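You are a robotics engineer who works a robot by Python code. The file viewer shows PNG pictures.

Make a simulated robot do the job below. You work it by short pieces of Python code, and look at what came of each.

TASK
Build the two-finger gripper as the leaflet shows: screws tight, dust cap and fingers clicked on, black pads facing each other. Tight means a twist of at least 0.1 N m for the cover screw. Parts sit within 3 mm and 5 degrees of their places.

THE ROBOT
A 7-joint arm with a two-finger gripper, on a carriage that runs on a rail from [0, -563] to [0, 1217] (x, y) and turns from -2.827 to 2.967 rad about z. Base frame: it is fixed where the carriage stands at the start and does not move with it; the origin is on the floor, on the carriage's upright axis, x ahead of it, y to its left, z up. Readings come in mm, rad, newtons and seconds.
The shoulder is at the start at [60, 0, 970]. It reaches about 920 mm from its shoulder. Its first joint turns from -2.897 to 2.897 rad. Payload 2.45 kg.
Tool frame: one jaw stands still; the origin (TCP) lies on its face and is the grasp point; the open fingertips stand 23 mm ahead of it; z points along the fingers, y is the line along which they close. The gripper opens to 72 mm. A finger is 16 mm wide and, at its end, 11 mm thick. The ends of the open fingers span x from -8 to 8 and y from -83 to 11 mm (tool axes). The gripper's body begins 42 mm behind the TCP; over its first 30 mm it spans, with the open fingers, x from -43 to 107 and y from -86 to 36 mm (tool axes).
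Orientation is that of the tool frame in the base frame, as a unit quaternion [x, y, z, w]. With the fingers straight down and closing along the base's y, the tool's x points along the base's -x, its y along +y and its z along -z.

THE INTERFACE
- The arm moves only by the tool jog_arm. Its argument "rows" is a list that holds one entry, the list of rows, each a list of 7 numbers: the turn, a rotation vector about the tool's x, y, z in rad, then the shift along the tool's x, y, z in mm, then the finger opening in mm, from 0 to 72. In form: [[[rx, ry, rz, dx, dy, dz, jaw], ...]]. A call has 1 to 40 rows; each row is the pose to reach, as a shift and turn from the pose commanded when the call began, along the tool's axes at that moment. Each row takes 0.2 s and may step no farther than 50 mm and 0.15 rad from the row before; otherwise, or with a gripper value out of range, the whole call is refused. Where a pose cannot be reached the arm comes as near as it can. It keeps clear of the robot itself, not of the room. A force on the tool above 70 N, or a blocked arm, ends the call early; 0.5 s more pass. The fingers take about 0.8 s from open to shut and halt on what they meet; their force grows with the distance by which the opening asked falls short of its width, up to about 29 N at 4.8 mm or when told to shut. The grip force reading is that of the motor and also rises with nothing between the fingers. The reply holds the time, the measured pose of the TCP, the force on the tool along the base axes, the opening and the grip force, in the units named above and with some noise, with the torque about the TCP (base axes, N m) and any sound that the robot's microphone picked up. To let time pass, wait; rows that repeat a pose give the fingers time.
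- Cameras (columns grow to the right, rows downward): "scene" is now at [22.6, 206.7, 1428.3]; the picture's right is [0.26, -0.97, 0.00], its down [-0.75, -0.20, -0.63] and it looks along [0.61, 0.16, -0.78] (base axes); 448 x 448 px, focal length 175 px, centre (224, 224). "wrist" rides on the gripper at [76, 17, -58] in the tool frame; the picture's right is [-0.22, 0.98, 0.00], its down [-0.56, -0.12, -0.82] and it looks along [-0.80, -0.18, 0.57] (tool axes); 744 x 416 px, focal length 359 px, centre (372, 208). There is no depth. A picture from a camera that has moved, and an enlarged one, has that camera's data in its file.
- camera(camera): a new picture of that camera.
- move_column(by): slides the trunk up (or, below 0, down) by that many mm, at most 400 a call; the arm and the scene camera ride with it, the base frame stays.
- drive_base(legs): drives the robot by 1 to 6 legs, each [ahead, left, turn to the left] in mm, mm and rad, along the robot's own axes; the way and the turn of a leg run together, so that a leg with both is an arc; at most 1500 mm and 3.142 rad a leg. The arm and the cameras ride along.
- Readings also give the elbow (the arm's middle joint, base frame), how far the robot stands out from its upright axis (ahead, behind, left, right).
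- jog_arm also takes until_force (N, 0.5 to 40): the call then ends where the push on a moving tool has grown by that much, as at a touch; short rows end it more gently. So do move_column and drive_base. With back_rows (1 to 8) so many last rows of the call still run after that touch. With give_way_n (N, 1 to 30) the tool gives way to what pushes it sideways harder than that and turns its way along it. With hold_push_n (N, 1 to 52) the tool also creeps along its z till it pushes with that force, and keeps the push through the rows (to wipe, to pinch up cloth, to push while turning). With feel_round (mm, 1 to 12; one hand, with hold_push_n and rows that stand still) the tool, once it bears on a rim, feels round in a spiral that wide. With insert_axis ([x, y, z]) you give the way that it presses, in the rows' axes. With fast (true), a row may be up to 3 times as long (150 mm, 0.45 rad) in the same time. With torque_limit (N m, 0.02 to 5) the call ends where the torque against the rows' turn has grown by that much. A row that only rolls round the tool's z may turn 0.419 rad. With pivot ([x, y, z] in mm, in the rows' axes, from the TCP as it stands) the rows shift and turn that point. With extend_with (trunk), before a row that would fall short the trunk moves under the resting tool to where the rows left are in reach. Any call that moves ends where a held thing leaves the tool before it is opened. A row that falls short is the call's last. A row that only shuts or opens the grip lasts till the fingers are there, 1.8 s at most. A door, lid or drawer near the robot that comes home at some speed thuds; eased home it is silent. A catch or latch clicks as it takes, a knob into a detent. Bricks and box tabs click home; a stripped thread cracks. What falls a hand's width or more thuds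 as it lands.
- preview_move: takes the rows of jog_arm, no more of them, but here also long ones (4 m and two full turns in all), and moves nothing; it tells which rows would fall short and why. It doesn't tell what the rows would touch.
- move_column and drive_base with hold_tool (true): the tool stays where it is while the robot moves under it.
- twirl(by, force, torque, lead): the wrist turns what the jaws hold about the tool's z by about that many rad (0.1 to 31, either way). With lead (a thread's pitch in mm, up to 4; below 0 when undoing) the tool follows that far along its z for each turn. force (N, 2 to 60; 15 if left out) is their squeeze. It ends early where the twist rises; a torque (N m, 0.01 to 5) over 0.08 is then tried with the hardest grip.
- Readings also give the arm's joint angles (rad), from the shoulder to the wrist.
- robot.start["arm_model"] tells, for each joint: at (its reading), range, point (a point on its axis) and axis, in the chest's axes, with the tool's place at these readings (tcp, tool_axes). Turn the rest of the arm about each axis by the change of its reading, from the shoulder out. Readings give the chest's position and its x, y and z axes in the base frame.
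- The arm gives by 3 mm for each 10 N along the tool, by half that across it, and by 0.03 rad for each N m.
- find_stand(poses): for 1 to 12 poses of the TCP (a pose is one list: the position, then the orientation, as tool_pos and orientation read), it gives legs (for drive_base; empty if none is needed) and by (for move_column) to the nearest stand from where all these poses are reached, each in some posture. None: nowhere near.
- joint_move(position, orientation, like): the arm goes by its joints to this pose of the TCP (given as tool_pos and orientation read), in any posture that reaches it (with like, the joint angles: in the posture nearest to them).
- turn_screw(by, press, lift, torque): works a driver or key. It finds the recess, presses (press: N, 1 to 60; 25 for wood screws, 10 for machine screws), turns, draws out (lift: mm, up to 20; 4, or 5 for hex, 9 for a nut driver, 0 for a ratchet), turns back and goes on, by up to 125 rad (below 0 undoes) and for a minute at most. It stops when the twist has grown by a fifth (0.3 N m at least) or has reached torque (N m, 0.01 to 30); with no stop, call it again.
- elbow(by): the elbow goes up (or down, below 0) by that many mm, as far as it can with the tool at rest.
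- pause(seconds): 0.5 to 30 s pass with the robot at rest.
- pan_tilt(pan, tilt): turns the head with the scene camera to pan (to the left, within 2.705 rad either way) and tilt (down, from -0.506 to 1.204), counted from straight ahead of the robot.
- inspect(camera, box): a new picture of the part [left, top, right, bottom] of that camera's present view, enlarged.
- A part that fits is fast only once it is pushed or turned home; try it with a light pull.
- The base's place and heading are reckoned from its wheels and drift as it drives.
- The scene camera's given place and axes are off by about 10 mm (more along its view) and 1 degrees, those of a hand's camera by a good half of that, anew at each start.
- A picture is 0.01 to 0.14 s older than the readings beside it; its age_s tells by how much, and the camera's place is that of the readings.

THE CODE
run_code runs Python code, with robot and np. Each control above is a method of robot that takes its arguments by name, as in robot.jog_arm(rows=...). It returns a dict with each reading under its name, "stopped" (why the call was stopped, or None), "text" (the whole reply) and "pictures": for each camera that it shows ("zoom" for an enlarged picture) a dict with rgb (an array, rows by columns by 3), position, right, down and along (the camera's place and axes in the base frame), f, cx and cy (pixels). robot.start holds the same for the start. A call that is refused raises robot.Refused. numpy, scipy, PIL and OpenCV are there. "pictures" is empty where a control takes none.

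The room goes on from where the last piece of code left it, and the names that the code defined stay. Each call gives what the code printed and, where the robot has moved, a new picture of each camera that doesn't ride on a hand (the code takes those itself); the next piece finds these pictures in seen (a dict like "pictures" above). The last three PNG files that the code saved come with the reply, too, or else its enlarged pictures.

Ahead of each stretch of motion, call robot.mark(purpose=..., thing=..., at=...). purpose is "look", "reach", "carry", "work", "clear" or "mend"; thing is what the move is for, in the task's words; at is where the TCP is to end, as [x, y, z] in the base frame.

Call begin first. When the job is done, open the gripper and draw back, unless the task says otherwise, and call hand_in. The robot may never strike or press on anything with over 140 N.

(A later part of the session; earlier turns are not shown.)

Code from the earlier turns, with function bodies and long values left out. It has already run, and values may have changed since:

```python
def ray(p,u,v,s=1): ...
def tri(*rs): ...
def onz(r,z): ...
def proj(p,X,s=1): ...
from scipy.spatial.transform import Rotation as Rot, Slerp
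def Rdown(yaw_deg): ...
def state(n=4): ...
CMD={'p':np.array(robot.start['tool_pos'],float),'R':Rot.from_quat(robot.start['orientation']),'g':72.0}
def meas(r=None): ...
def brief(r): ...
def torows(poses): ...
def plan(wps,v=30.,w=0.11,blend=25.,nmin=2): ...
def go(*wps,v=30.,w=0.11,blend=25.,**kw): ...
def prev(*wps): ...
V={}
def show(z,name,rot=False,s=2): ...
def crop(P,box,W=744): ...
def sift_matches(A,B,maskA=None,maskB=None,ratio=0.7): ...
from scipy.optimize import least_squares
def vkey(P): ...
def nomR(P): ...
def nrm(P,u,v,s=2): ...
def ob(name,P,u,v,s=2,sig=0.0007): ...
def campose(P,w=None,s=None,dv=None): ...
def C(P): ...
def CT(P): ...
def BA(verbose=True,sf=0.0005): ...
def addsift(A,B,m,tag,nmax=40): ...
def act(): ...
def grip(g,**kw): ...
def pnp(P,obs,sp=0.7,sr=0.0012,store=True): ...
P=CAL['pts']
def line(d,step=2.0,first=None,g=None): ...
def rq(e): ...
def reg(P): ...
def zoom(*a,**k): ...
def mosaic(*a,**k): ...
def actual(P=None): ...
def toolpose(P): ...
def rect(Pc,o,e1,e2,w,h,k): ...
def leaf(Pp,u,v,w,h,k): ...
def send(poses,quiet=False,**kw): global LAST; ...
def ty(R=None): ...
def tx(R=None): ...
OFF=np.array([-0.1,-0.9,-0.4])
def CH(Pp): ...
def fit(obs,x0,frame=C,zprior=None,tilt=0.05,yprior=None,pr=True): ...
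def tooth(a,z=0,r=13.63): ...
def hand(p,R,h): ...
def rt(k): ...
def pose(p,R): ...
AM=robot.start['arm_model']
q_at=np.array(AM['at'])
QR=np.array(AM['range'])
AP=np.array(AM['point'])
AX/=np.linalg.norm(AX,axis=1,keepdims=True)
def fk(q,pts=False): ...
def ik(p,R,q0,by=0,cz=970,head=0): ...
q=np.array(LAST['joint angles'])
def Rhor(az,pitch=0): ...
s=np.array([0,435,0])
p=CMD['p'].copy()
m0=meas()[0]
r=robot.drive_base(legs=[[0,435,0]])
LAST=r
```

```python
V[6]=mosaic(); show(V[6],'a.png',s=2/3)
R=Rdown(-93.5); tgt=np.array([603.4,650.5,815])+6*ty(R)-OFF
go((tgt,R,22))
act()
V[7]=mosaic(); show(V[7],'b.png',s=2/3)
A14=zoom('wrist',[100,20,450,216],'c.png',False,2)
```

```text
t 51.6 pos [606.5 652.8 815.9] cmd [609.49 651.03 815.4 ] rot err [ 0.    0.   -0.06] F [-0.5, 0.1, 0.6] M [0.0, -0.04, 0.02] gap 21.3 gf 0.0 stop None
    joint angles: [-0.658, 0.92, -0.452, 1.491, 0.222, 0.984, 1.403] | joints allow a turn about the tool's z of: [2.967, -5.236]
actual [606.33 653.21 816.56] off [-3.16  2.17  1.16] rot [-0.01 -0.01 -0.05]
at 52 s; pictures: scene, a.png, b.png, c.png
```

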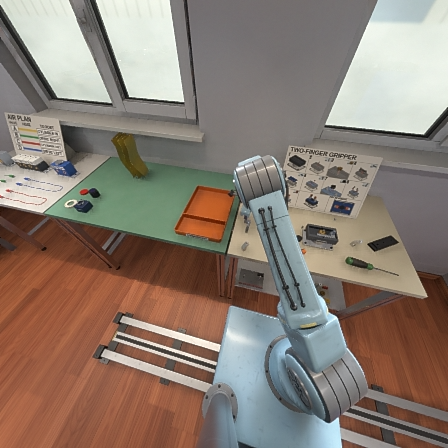

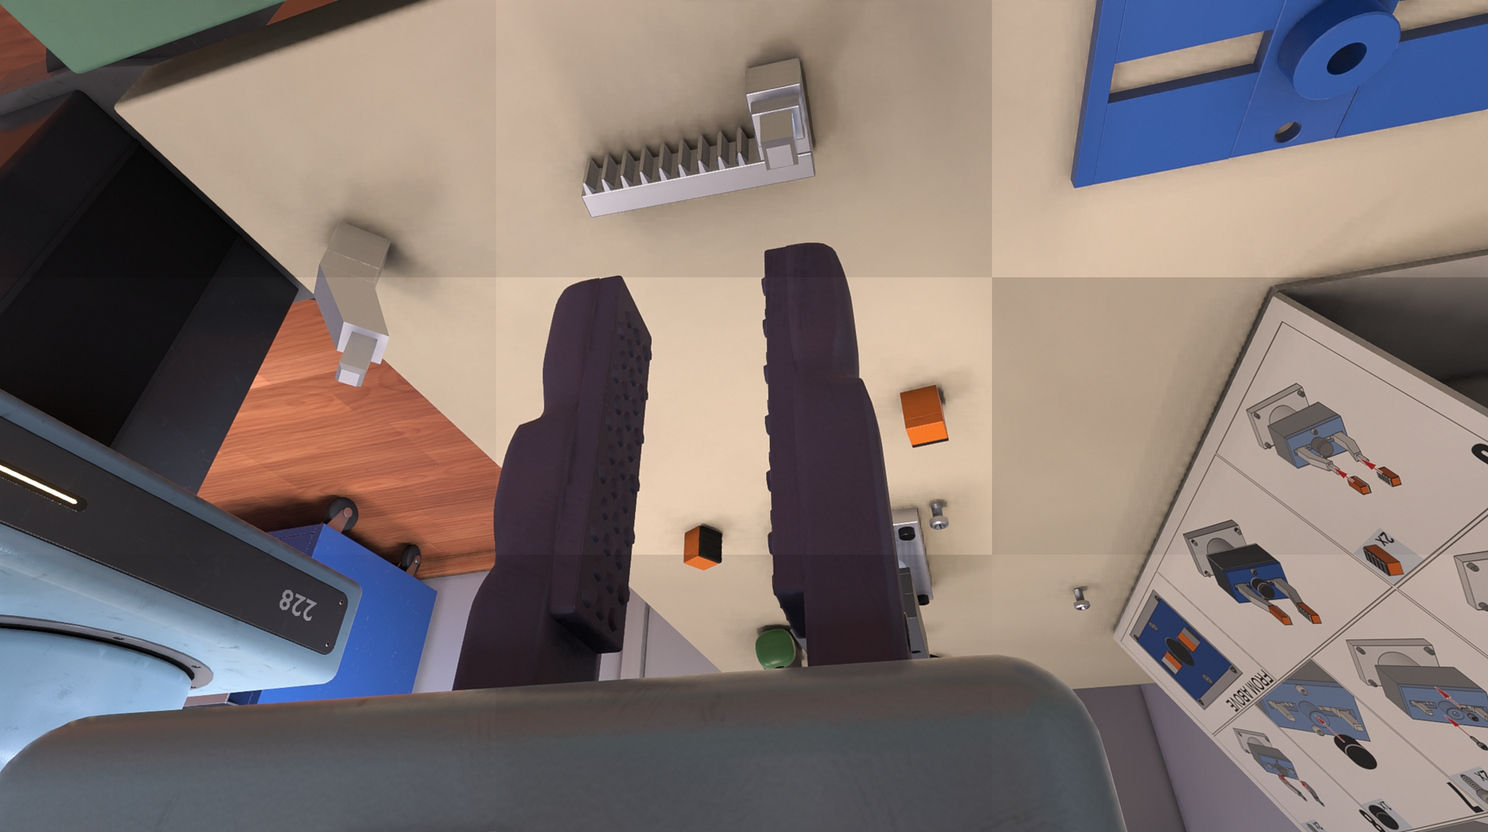

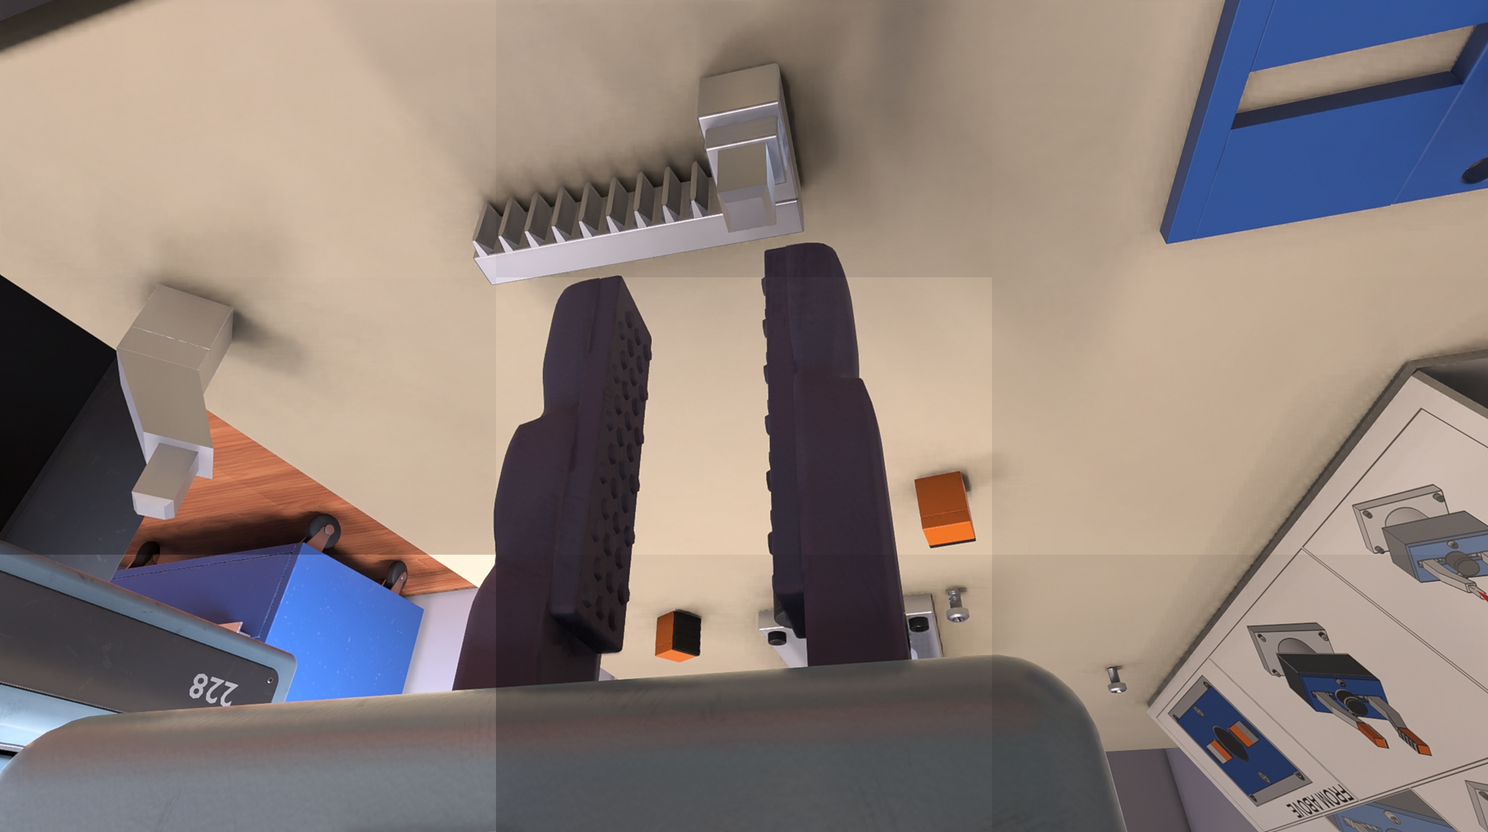

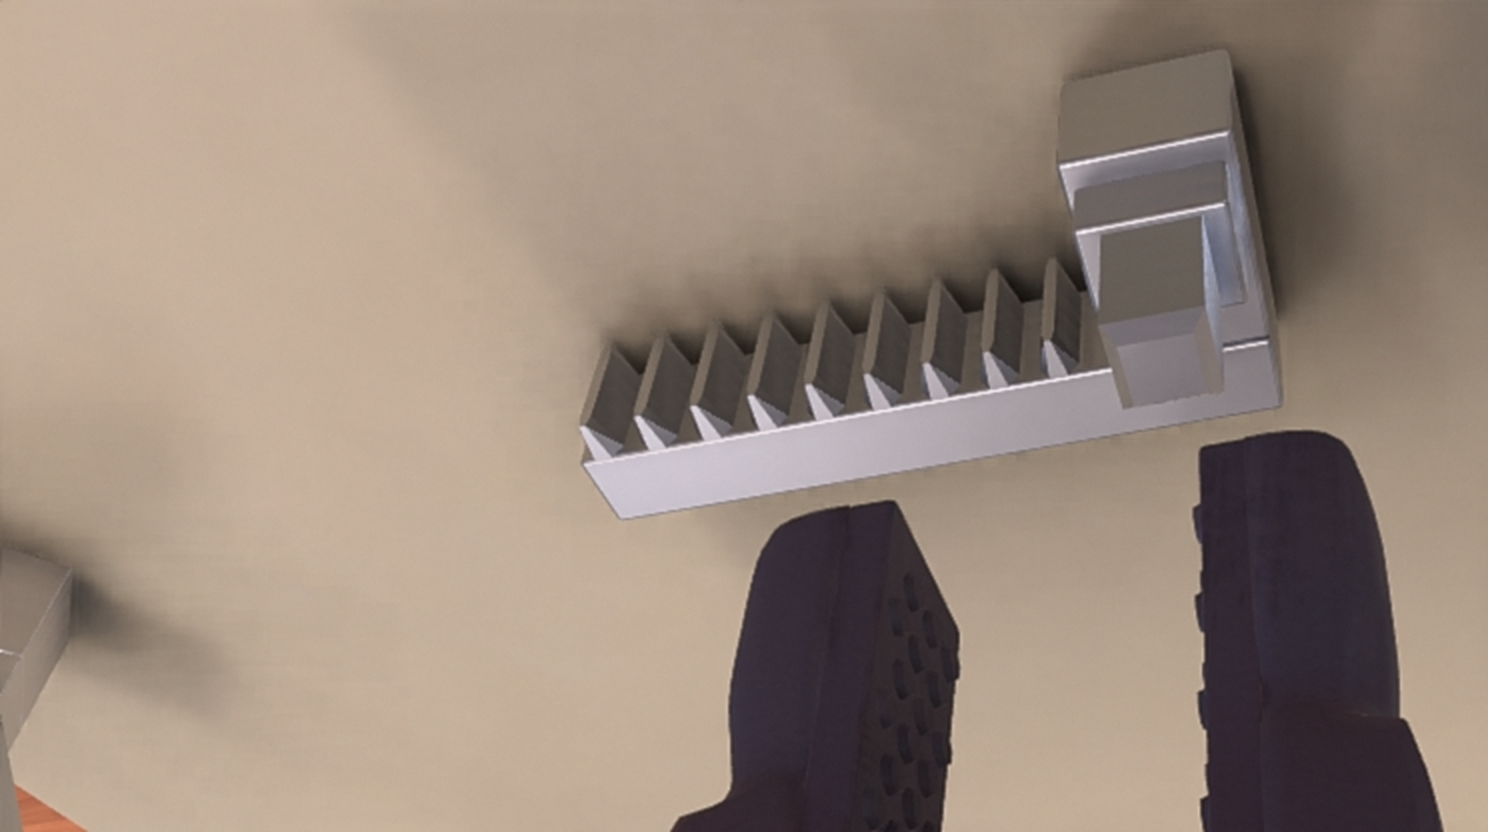

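```python
m14=[(rt(k),A14,*u) for k,u in enumerate([(1046,341),(986,352),(926,363),(867,374),(809,384),(751,395),(694,406),(637,416),(582,427)])]+[([-23.4,-7.6,13],A14,1281,406),([-23.4,67.1,13],A14,621,520),([-14.6,67.1,13],A14,581,464),([0,0,33.5],A14,1163,370),([4.3,4.3,32],A14,1099,324),([4.3,-4.3,32],A14,1205,305)]
xB2=fit(m14,[603,651,740,86],zprior=(740.2,0.7))
B14=zoom('wrist',[0,135,230,264],'a.png',False,2)
V6a=crop(V[6],(300,310,830,606)); show(V6a,'b.png')
V6b=crop(V[6],(1570,0,2232,370)); show(V6b,'c.png')
for k,uv in ((6,(1081,607)),(7,(1117,690))): print(proj(C(V[k]),P['screw1'],2/3),uv)
```

```text
fit [602.47 652.56 740.01  86.42   0.    -0.  ] sd [0.1  0.19 0.22 0.1  0.05 0.05] res [1.19 0.53 0.4  0.26 0.48 0.43 0.44 1.18 0.99 0.48 1.77 2.28 1.01 1.08 1.84]
[1082.05  608.58] (1081, 607)
[1120.4   690.94] (1117, 690)
at 52 s; pictures: a.png, b.png, c.png
```

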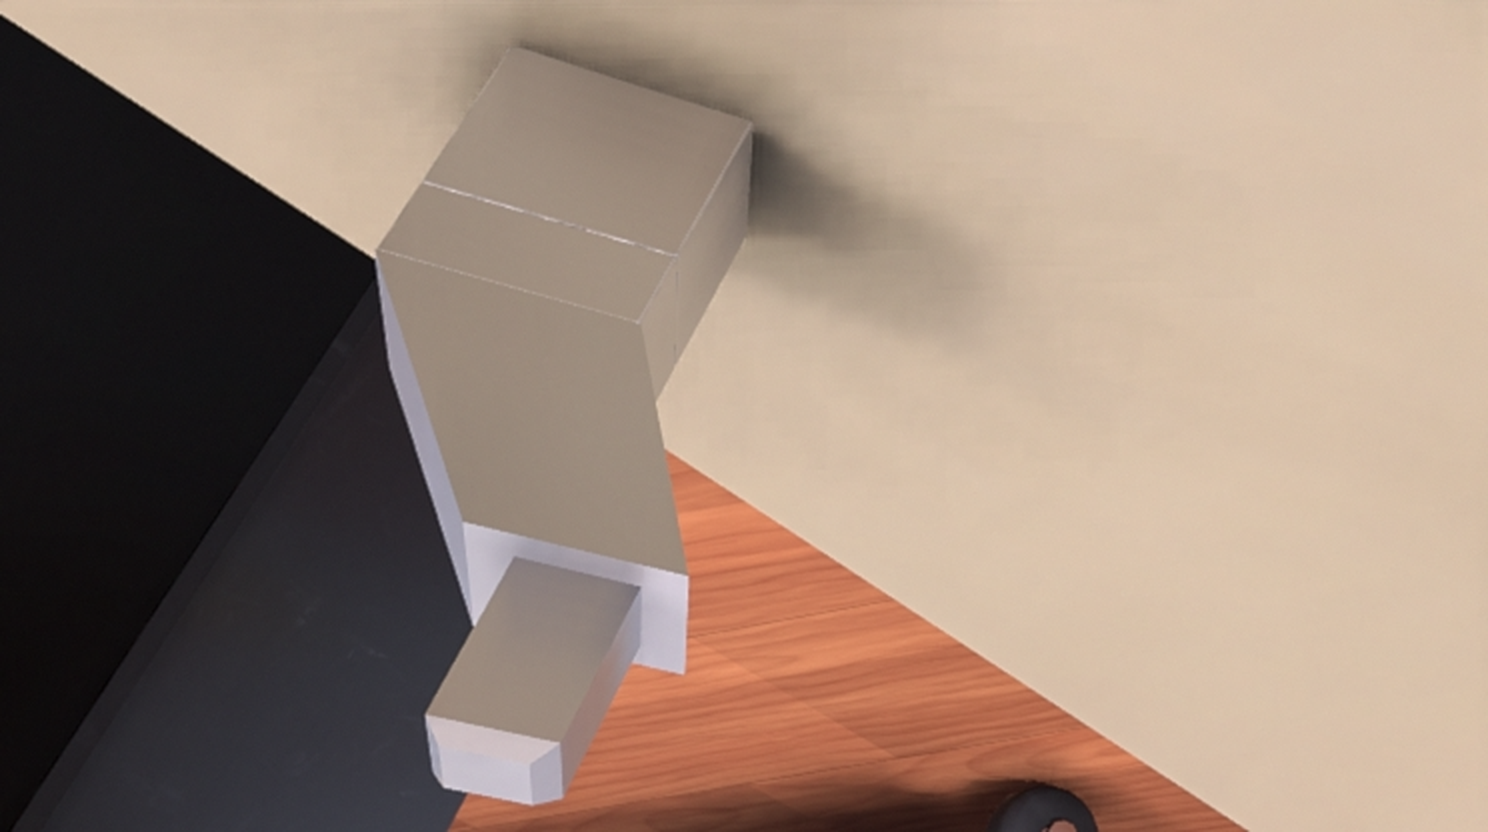

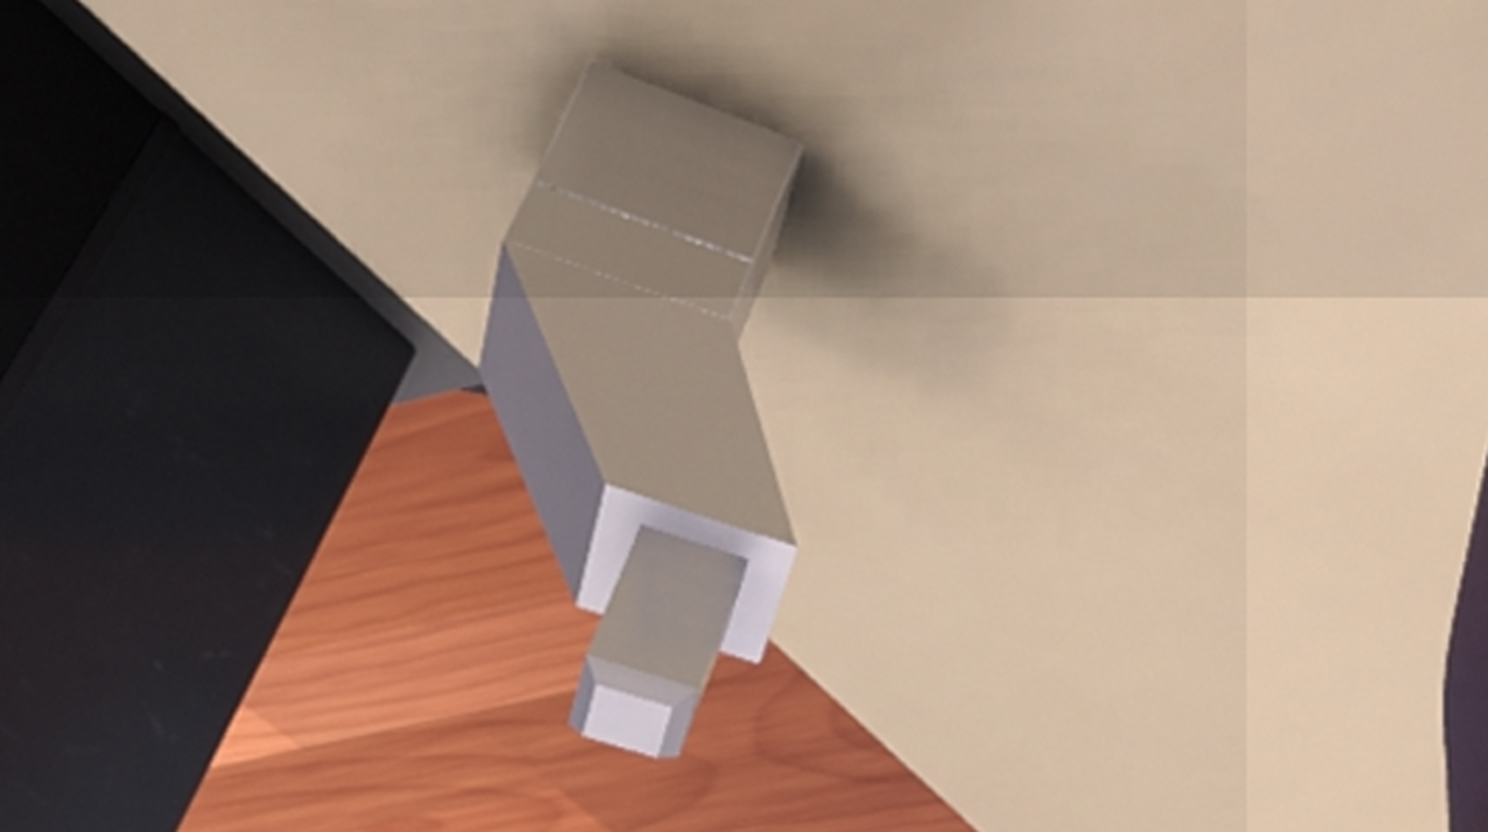

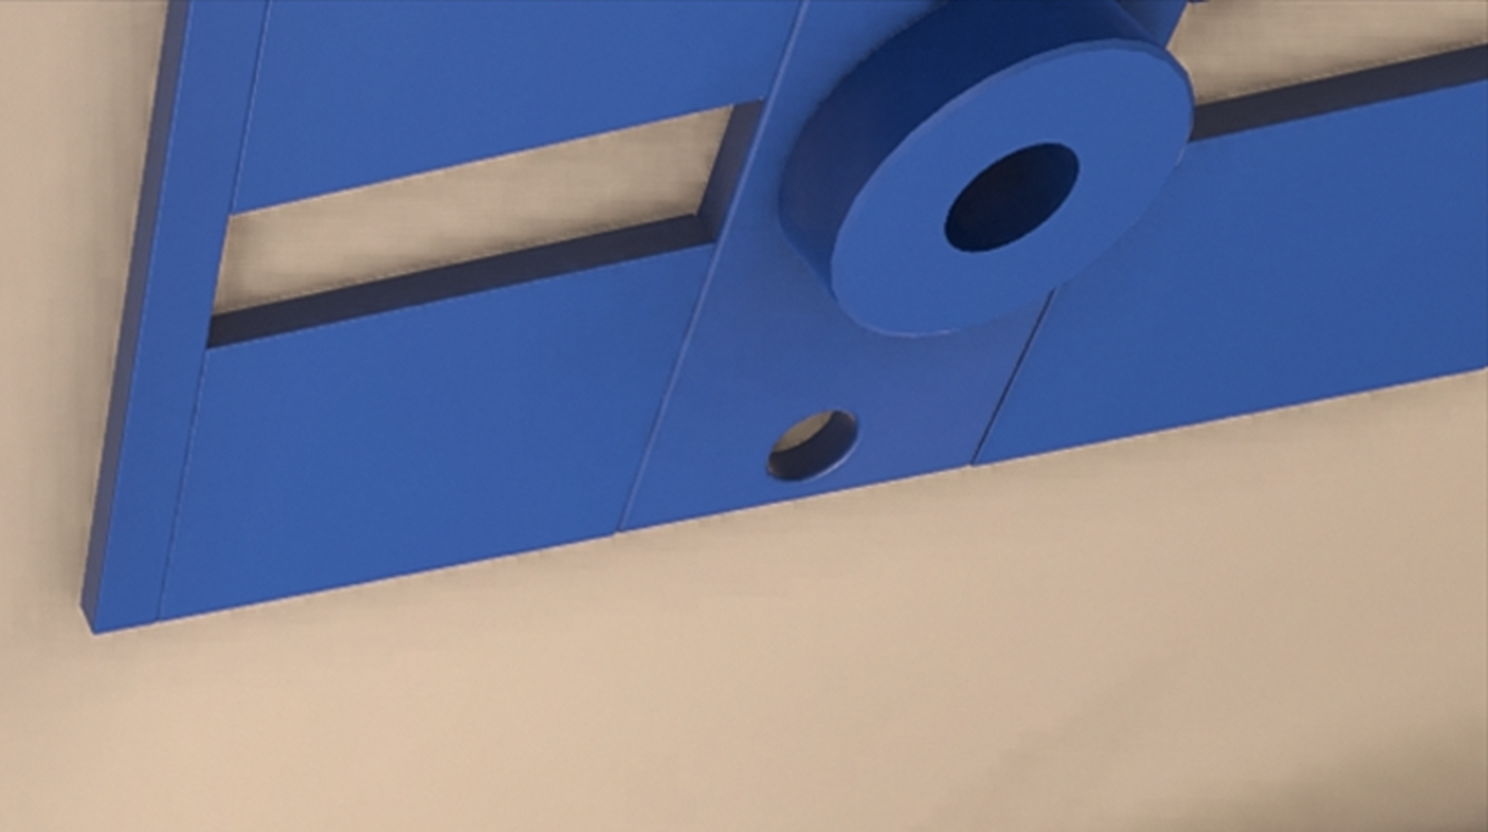

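```python
p,Ra=actual(); off=p-CMD['p']
R=Rdown(-93.55); tgt=np.array([602.5,652.55,784.4])+5.4*ty(R)-off
go((tgt+[0,0,16]+0.6*ty(R),R,18),(tgt,R,18),v=15,blend=6)
act()
grip(0)
robot.mark(purpose='carry',thing='second rack',at=[575,353,836])
OFF=np.array([-1.8,0.5,0.3])
p=CMD['p'].copy(); R=Rdown(0); tgt=np.array([575.0-0.5,306.9+1.5+42+4.2,784.4+(805.5-740.2)+7])-OFF
go((p+[0,0,60],None,0),([595,520,885],Rdown(-50),0),(tgt+[3,0,28],R,0),(tgt,R,0),blend=14)
act()
A15=zoom('wrist',[30,0,530,280],'a.png',False,2)
B15=zoom('wrist',[170,40,450,197],'b.png',False,2)
```

```text
t 53.0 pos [607.9 649.6 784.6] cmd [611.05 650.04 783.24] rot err [-0.01 -0.16 -0.01] F [-0.1, 0.5, 0.0] M [0.01, 0.02, 0.0] gap 18.2 gf 0.1 stop None
    joint angles: [-0.642, 0.974, -0.433, 1.489, 0.264, 0.923, 1.401] | joints allow a turn about the tool's z of: [2.967, -5.236]
actual [608.37 650.65 783.79] off [-2.68  0.61  0.56] rot [ 0.03 -0.11  0.02]
t 54.0 pos [607.8 649.7 784.7] cmd [611.05 650.04 783.24] rot err [ 0.    0.   -0.01] F [-0.6, -0.5, -0.3] M [-0.04, 0.01, -0.01] gap 8.2 gf 29.0 stop None
    mean force: [-0.16, 0.28, 0.15] | joint angles: [-0.642, 0.974, -0.433, 1.489, 0.264, 0.923, 1.403] | joints allow a turn about the tool's z of: [2.967, -5.236]
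t 58.6 pos [574.7 354.5 859.1] cmd [576.3 354.1 856.4] rot err [-0.11  0.   -0.11] F [-0.4, 1.2, -1.4] M [0.07, -0.03, -0.02] gap 8.2 gf 28.7 stop None
    joint angles: [0.124, 0.672, -0.024, 1.775, -0.188, 0.808, -0.372] | joints allow a turn about the tool's z of: [5.411, -3.316]
actual [574.38 354.51 858.45] off [-1.92  0.41  2.05] rot [-0.1   0.01 -0.09]
at 59 s; pictures: scene, a.png, b.png
```

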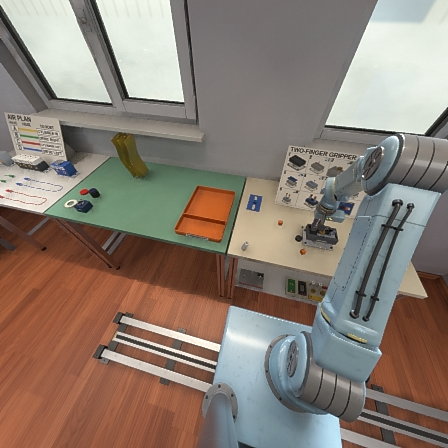

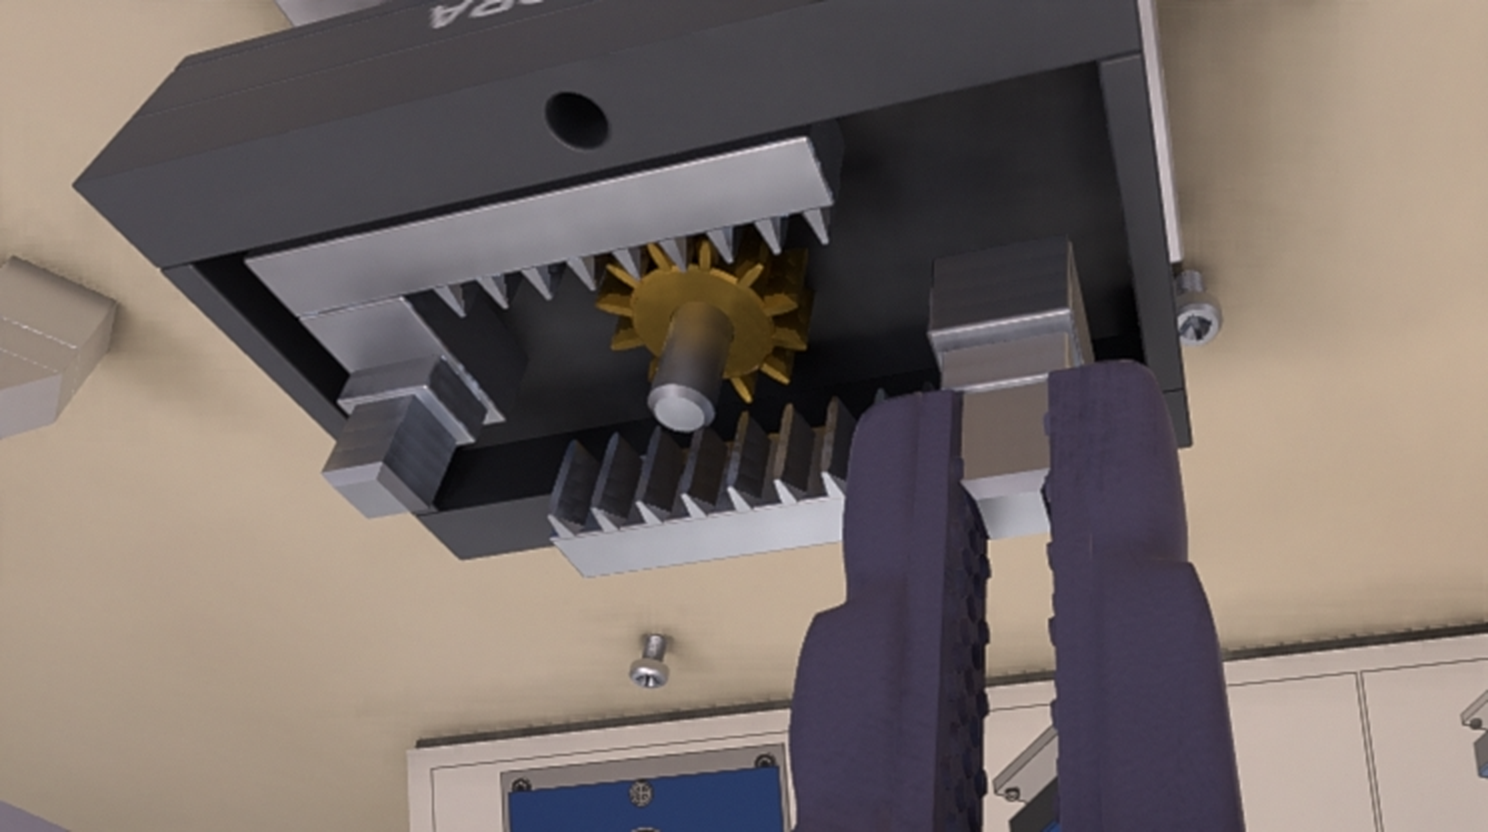

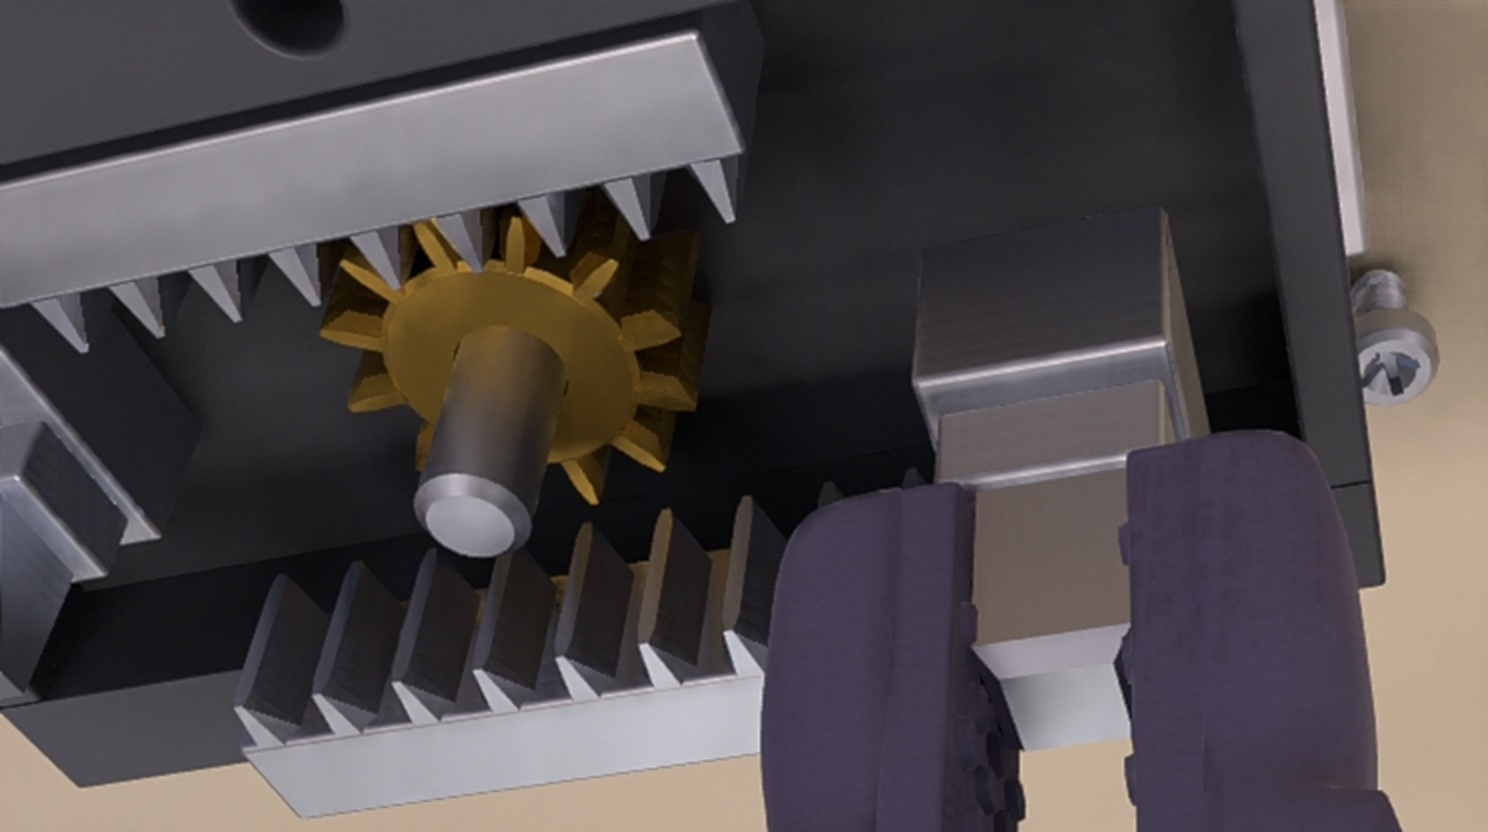

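```python
o15=[('house top FR',A15,73,186),('in FR',A15,191,263),('front hole',A15,577,121),('in FL',A15,1098,61),('house top BL',B15,1385,583),('house top BR',B15,81,788),('screw1',A15,649,680)]
p,Ra=pnp(A15,o15,sp=3.0,sr=0.003); print(p,p-CMD['p'])
m15=[(rt(k+2),B15,*u) for k,u in enumerate([(728,631),(643,645),(559,657),(477,670),(396,682),(316,695),(238,708)])]+[([-23.4,67.1,13],B15,303,819),([-14.6,67.1,13],B15,242,749),([0,0,33.5],B15,1070,709),([4.3,4.3,32],B15,972,647)]
print('block',[Rot.from_euler('z',-xB2[3],degrees=True).apply(onz(ray(C(A14),*u,2),xB2[2]+z)-xB2[:3]) for u,z in [((1057,166),13),((1230,131),13),((1228,49),0)]])
blk=[Rot.from_euler('z',-xB2[3],degrees=True).apply(onz(ray(C(A14),*u,2),xB2[2]+z)-xB2[:3]) for u,z in [((1057,166),13),((1230,131),13),((1228,49),0)]]
m15+=[(blk[0],B15,912,385),(blk[1],B15,1167,341),(blk[2],B15,1166,206)]
x=fit(m15,[575,349,813,180],tilt=1.0); x=fit(m15,[575,349,813,180],tilt=0.5,zprior=(p[2]-44.0,0.4))
mA=[(rt(k),B15,*u) for k,u in enumerate([(84,352),(160,337),(238,321),(316,305),(396,289),(478,272),(561,256),(645,239),(731,221)])]+[([-23.4,67.1,13],B15,697,33),([-14.6,67.1,13],B15,743,152),([-23.4,-7.6,13],A15,244,261),([0,0,33.5],A15,371,499)]
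xA=fit(mA,[575,265,792,0],tilt=0.5)
x_p=fit([(tooth(a),B15,*u) for a,u in [(270,(349,408)),(240,(322,334)),(210,(342,261)),(150,(515,218)),(120,(613,262)),(90,(679,335)),(60,(695,408)),(30,(663,469)),(0,(594,503))]],[575,307,803.7,0])
```

```text
pnp dv [-0.53  0.04 -0.1 ] [ 0.04  0.09 -0.07] res [-1.28 -0.66  1.8   0.91 -0.14 -0.04 -0.04 -0.18 -0.06  0.33 -0.07 -0.09 -0.27 -0.4 ]
[573.85 354.55 858.34] [-2.45  0.45  1.94]
block [array([ 7.6 ,  7.78, 13.  ]), array([ 7.52, -7.78, 13.  ]), array([ 7.72, -8.04,  0.  ])]
fit [572.51 350.23 814.72 179.79   0.21   0.32] sd [0.23 0.12 0.25 0.12 0.16 0.25] res [0.64 0.88 1.   0.97 1.15 1.42 1.4  2.1  3.37 2.5  0.98 0.54 0.51 1.46]
fit [572.62 350.18 814.61 179.75   0.16   0.29] sd [0.2  0.1  0.21 0.11 0.13 0.23] res [0.63 0.9  1.02 1.   1.18 1.45 1.43 2.17 3.38 2.52 0.88 0.61 0.52 1.29]
fit [576.2  264.15 792.55   0.18   0.28  -0.25] sd [0.21 0.36 0.24 0.22 0.37 0.32] res [0.5  0.69 0.84 0.59 0.7  0.9  1.22 1.18 1.22 1.2  3.85 2.08 0.72]
fit [575.3  306.87 804.4    2.37   0.    -0.  ] sd [0.3  0.23 0.43 0.22 0.05 0.05] res [0.63 1.1  0.71 0.71 0.68 1.27 0.39 0.41 0.15]
at 59 s; pictures: none, as the robot has not moved
```

```python
r=send(line([0,0,-21],1.75,first=[2.2,-0.8,-3]),until_force=4)
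act()
A16=zoom('wrist',[30,0,530,280],'a.png',False,2)
B16=zoom('wrist',[170,40,450,197],'b.png',False,2)
```

```text
t 60.7 pos [575.2 352.1 848.5] cmd [578.5  353.3  848.79] rot err [-0.23 -0.11 -0.11] F [1.0, -0.7, -1.6] M [0.02, 0.01, -0.03] gap 8.2 gf 29.0 stop stopped in row 8: the force on the tool changed by as much as was asked; the commanded pose now lies on the row's line, as far along as the tool got
    joint angles: [0.124, 0.691, -0.026, 1.775, -0.183, 0.784, -0.365] | joints allow a turn about the tool's z of: [5.411, -3.316] | stopped in row 8: the force on the tool changed by as much as was asked; the commanded pose now lies on the row's line, as far along as the tool got
actual [575.34 352.55 848.08] off [-3.16 -0.75 -0.71] rot [-0.19 -0.1  -0.07]
at 61 s; pictures: scene, a.png, b.png
```

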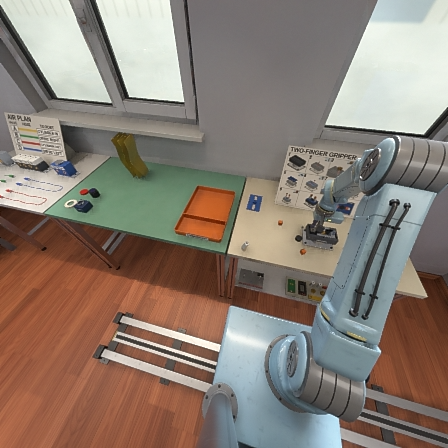

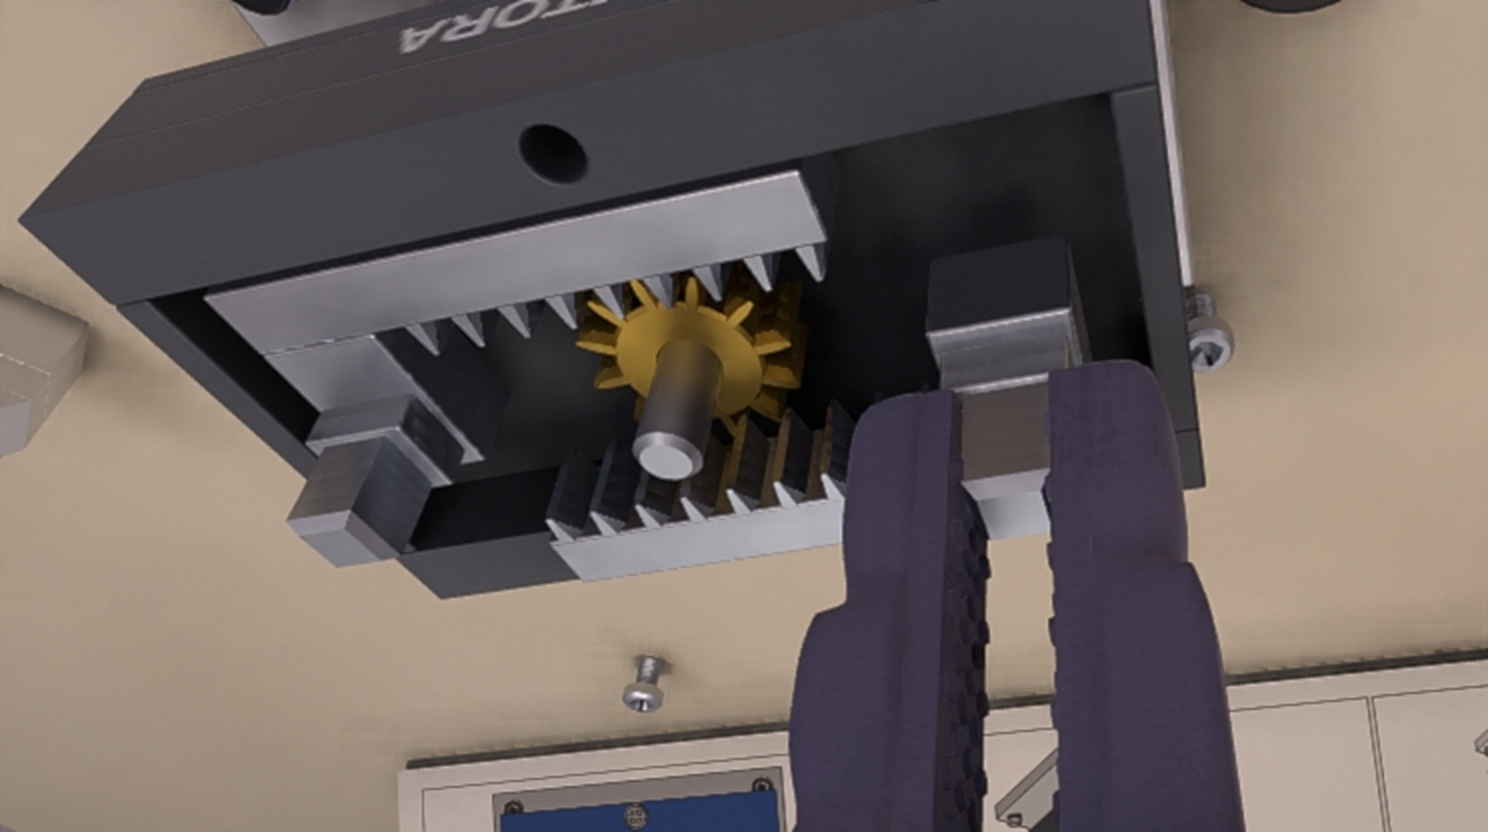

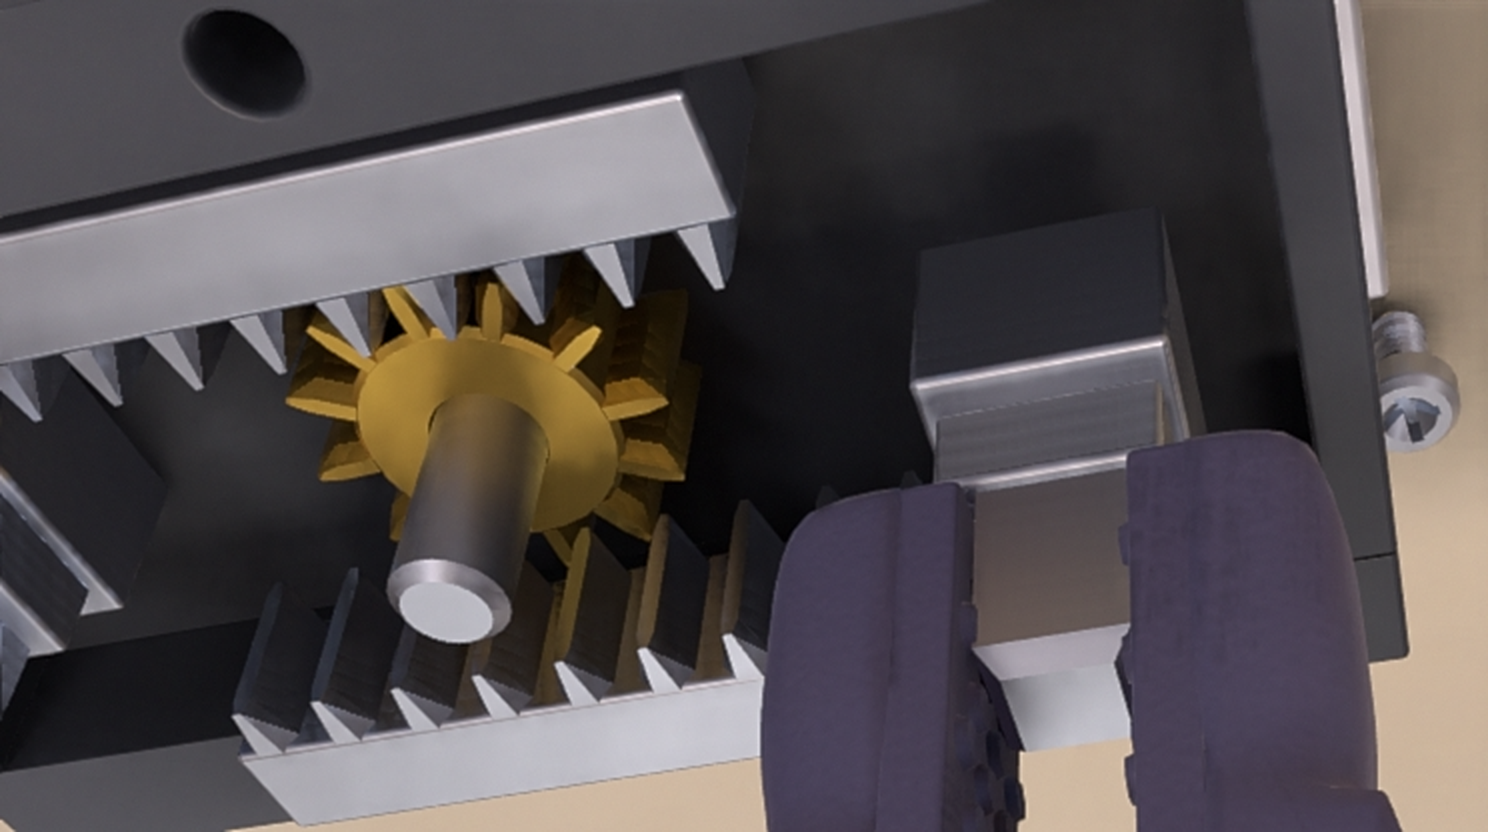

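```python
o16=[('house top FR',A16,18,219),('in FR',A16,145,301),('front hole',B16,246,64),('in FL',A16,1111,93),('house top BL',B16,1409,656),('house top BR',A16,441,599),('in BR',A16,415,550),('screw1',A16,642,704)]
p,Ra=pnp(A16,o16,sp=3.0,sr=0.002); print(p,p-CMD['p'])
m16=[(rt(k+2),B16,*u) for k,u in enumerate([(726,635),(641,650),(557,663),(475,676),(394,689),(314,702),(236,715)])]+[([-23.4,67.1,13],B16,302,826),([-14.6,67.1,13],B16,239,757),([0,0,33.5],B16,1070,709),([4.3,4.3,32],B16,972,647),(blk[0],B16,909,386),(blk[1],B16,1165,341),(blk[2],B16,1163,206)]
x=fit(m16,[575,349,805,180],tilt=1.0)
x_p=fit([(tooth(a),B16,*u) for a,u in [(270,(319,478)),(240,(287,401)),(210,(309,327)),(150,(491,284)),(120,(598,328)),(90,(667,402)),(60,(684,479))]],[575,307,803.7,0])
```

```text
pnp dv [0.28 0.99 0.05] [0.   0.05 0.01] res [-2.19  0.45  3.1  -0.42 -0.76 -0.47  0.15 -0.13 -0.34  0.46 -0.32  0.32  0.98  0.33 -0.71 -0.55]
[575.62 353.54 848.14] [-2.88  0.24 -0.66]
fit [574.31 348.96 804.73 180.07  -0.29  -0.05] sd [0.23 0.12 0.25 0.12 0.16 0.25] res [0.87 1.15 1.17 1.01 1.07 1.3  1.16 2.59 2.93 2.47 1.15 0.87 0.26 1.41]
fit [575.04 307.11 804.75   2.39   0.    -0.  ] sd [0.32 0.25 0.44 0.26 0.05 0.05] res [0.05 0.46 0.84 1.03 0.3  0.53 0.48]
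at 61 s; pictures: none, as the robot has not moved
```

```python
r=send(line([0,0,-15.5],1.3,first=[0.9,0.2,0.3]),until_force=5)
act()
A17=zoom('wrist',[30,0,530,280],'a.png',False,2)
B17=zoom('wrist',[170,40,450,197],'b.png',False,2)
```

```text
t 63.9 pos [576.  352.8 836.7] cmd [579.4  353.5  836.99] rot err [-0.34 -0.11 -0.11] F [0.3, 0.7, -0.5] M [0.06, 0.05, 0.01] gap 8.2 gf 28.9 stop stopped in row 13: the force on the tool changed by as much as was asked; the commanded pose now lies on the row's line, as far along as the tool got
    joint angles: [0.126, 0.712, -0.024, 1.777, -0.176, 0.754, -0.356] | joints allow a turn about the tool's z of: [5.411, -3.316] | stopped in row 13: the force on the tool changed by as much as was asked; the commanded pose now lies on the row's line, as far along as the tool got
actual [575.77 352.27 836.25] off [-3.63 -1.23 -0.74] rot [-0.32 -0.1  -0.11]
at 64 s; pictures: scene, a.png, b.png
```

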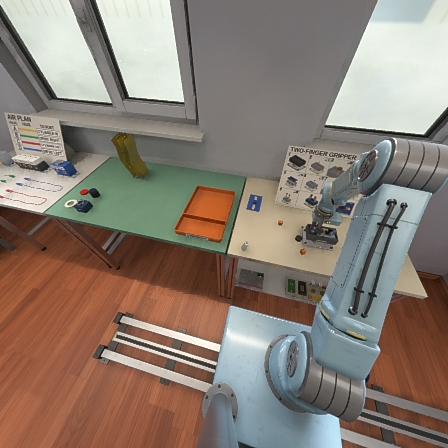

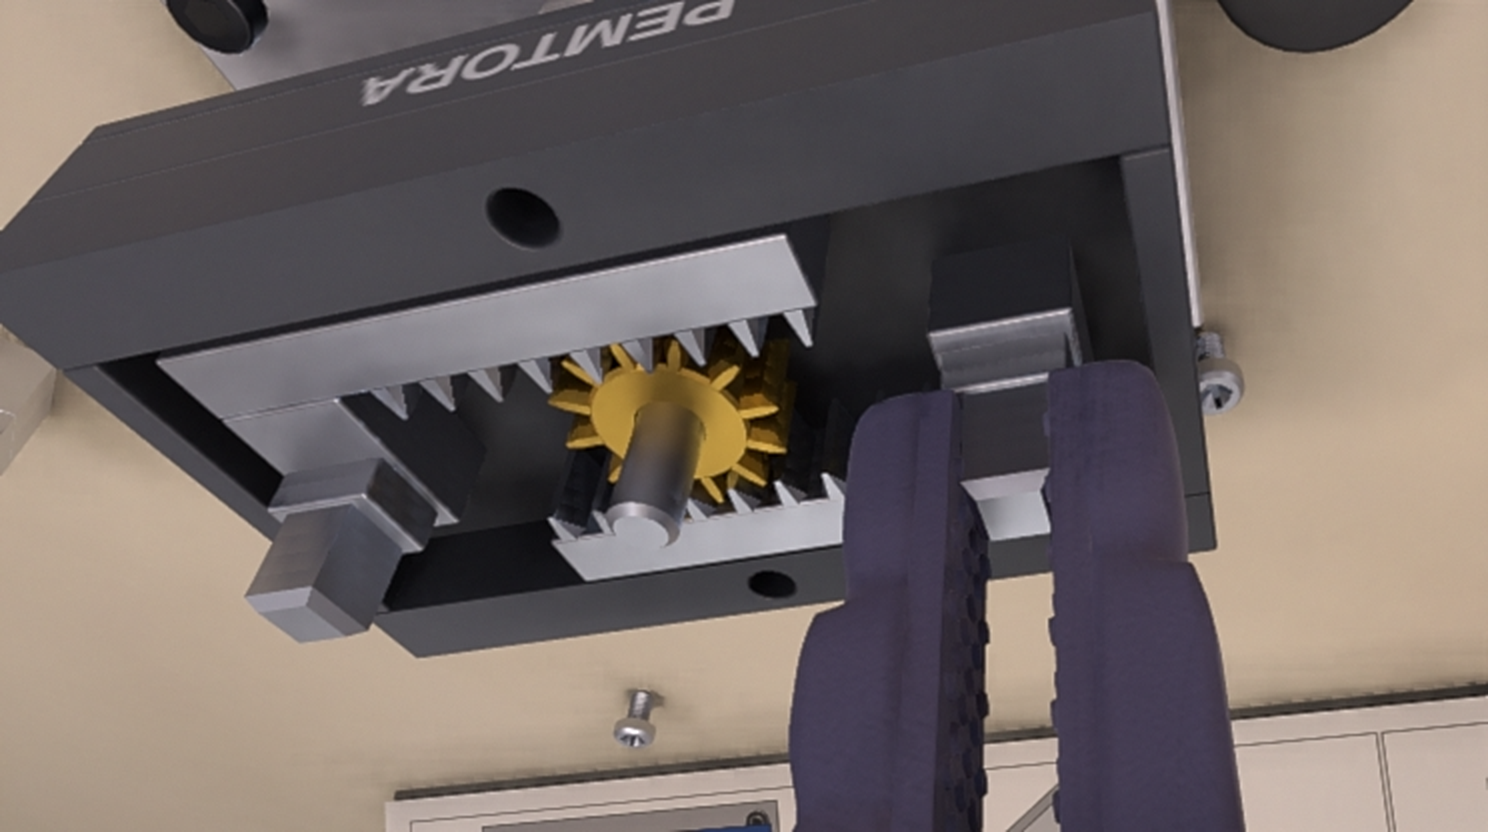

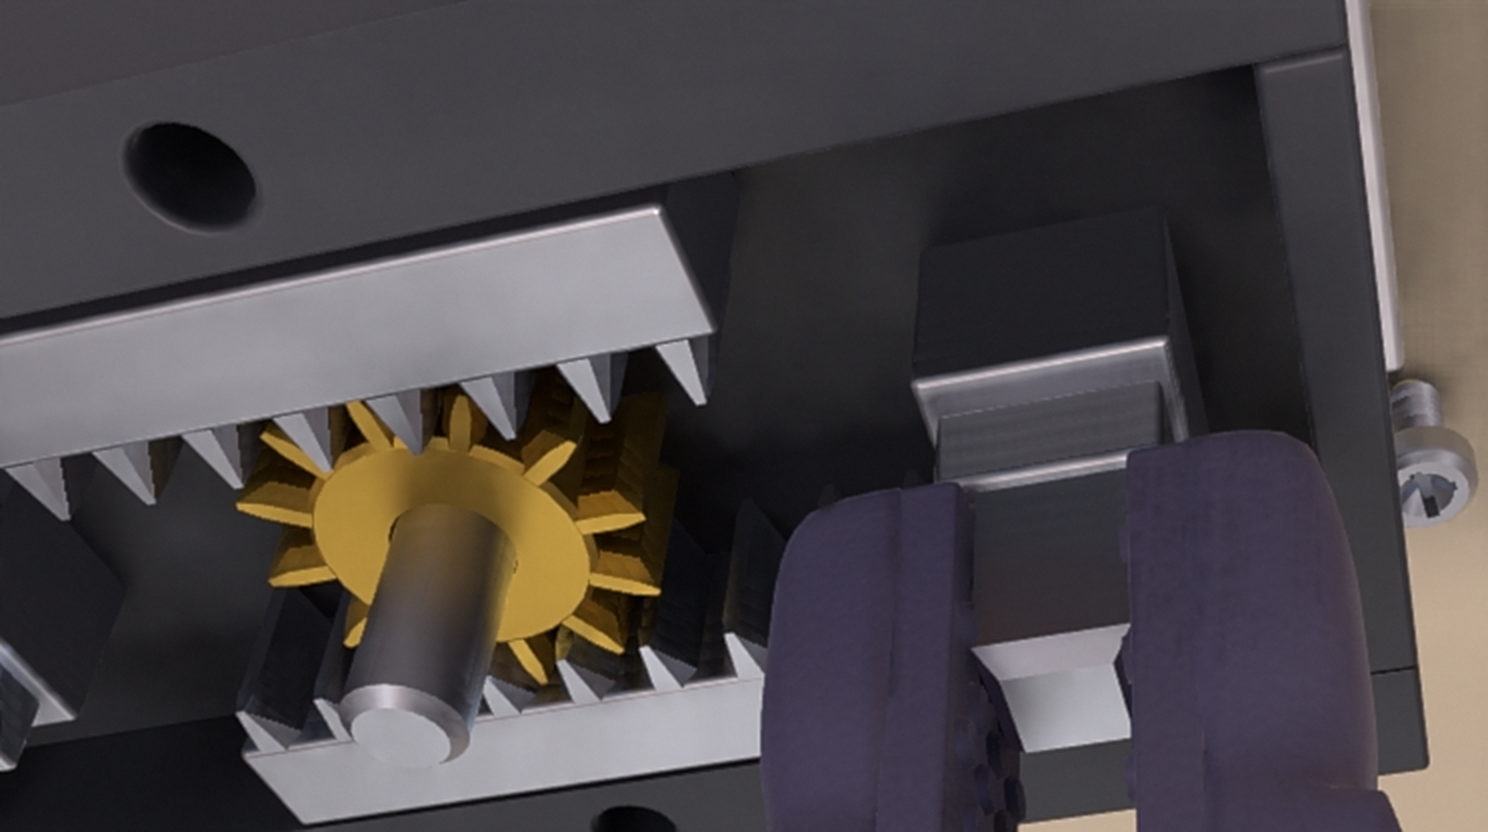

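```python
CMD['p']=CMD['p']+[-2.8,0.2,0.2]; OFF=np.zeros(3)
s=C(V6b)
print('cover',onz(ray(s,1012,198,2),754.2),onz(ray(s,812,446,2),744.2),onz(ray(s,93,634,2),744.2),onz(ray(s,1488,367,2),744.2))
robot.mark(purpose='clear',thing='second rack',at=[576,355,872])
grip(17)
A18=zoom('wrist',[30,0,530,280],'c.png',False,2)
robot.mark(purpose='reach',thing='cover',at=[742,627,769])
p=CMD['p'].copy(); R=Rdown(88); tgt=np.array([754,627,815])+14*ty(R)
go((p+[0,1.5,14],None,20),(p+[0,1.5,38],None,24),(tgt+[-6,0,50],R,36),(tgt,R,36),blend=12)
act()
V[8]=mosaic(); show(V[8],'a.png',s=2/3)
A19=zoom('wrist',[100,0,600,280],'b.png',False,2)
```

```text
cover [755.51 625.18 754.2 ] [753.41 596.18 744.2 ] [691.61 592.72 744.2 ] [809.08 588.15 744.2 ]
t 64.5 pos [576.  352.9 836.6] cmd [576.6  353.7  837.19] rot err [-0.23 -0.11 -0.11] F [1.1, 0.2, 0.5] M [-0.02, -0.03, 0.02] gap 17.3 gf 0.1 stop None
    mean force: [-0.3, 0.09, 0.42] | joint angles: [0.126, 0.712, -0.024, 1.777, -0.175, 0.754, -0.356] | joints allow a turn about the tool's z of: [5.411, -3.316]
t 68.6 pos [738.4 627.2 813.5] cmd [740.01 627.49 815.  ] rot err [-0.32  0.01  0.06] F [0.7, -0.9, -0.1] M [0.01, 0.01, 0.0] gap 34.0 gf 0.1 stop None
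    joint angles: [-0.199, 1.213, 0.271, 0.75, -0.684, 1.426, -1.55] | joints allow a turn about the tool's z of: [5.061, -1.571]
actual [739.29 627.24 813.94] off [-0.72 -0.25 -1.06] rot [-0.32  0.01  0.15]
at 69 s; pictures: scene, c.png, a.png, b.png
```

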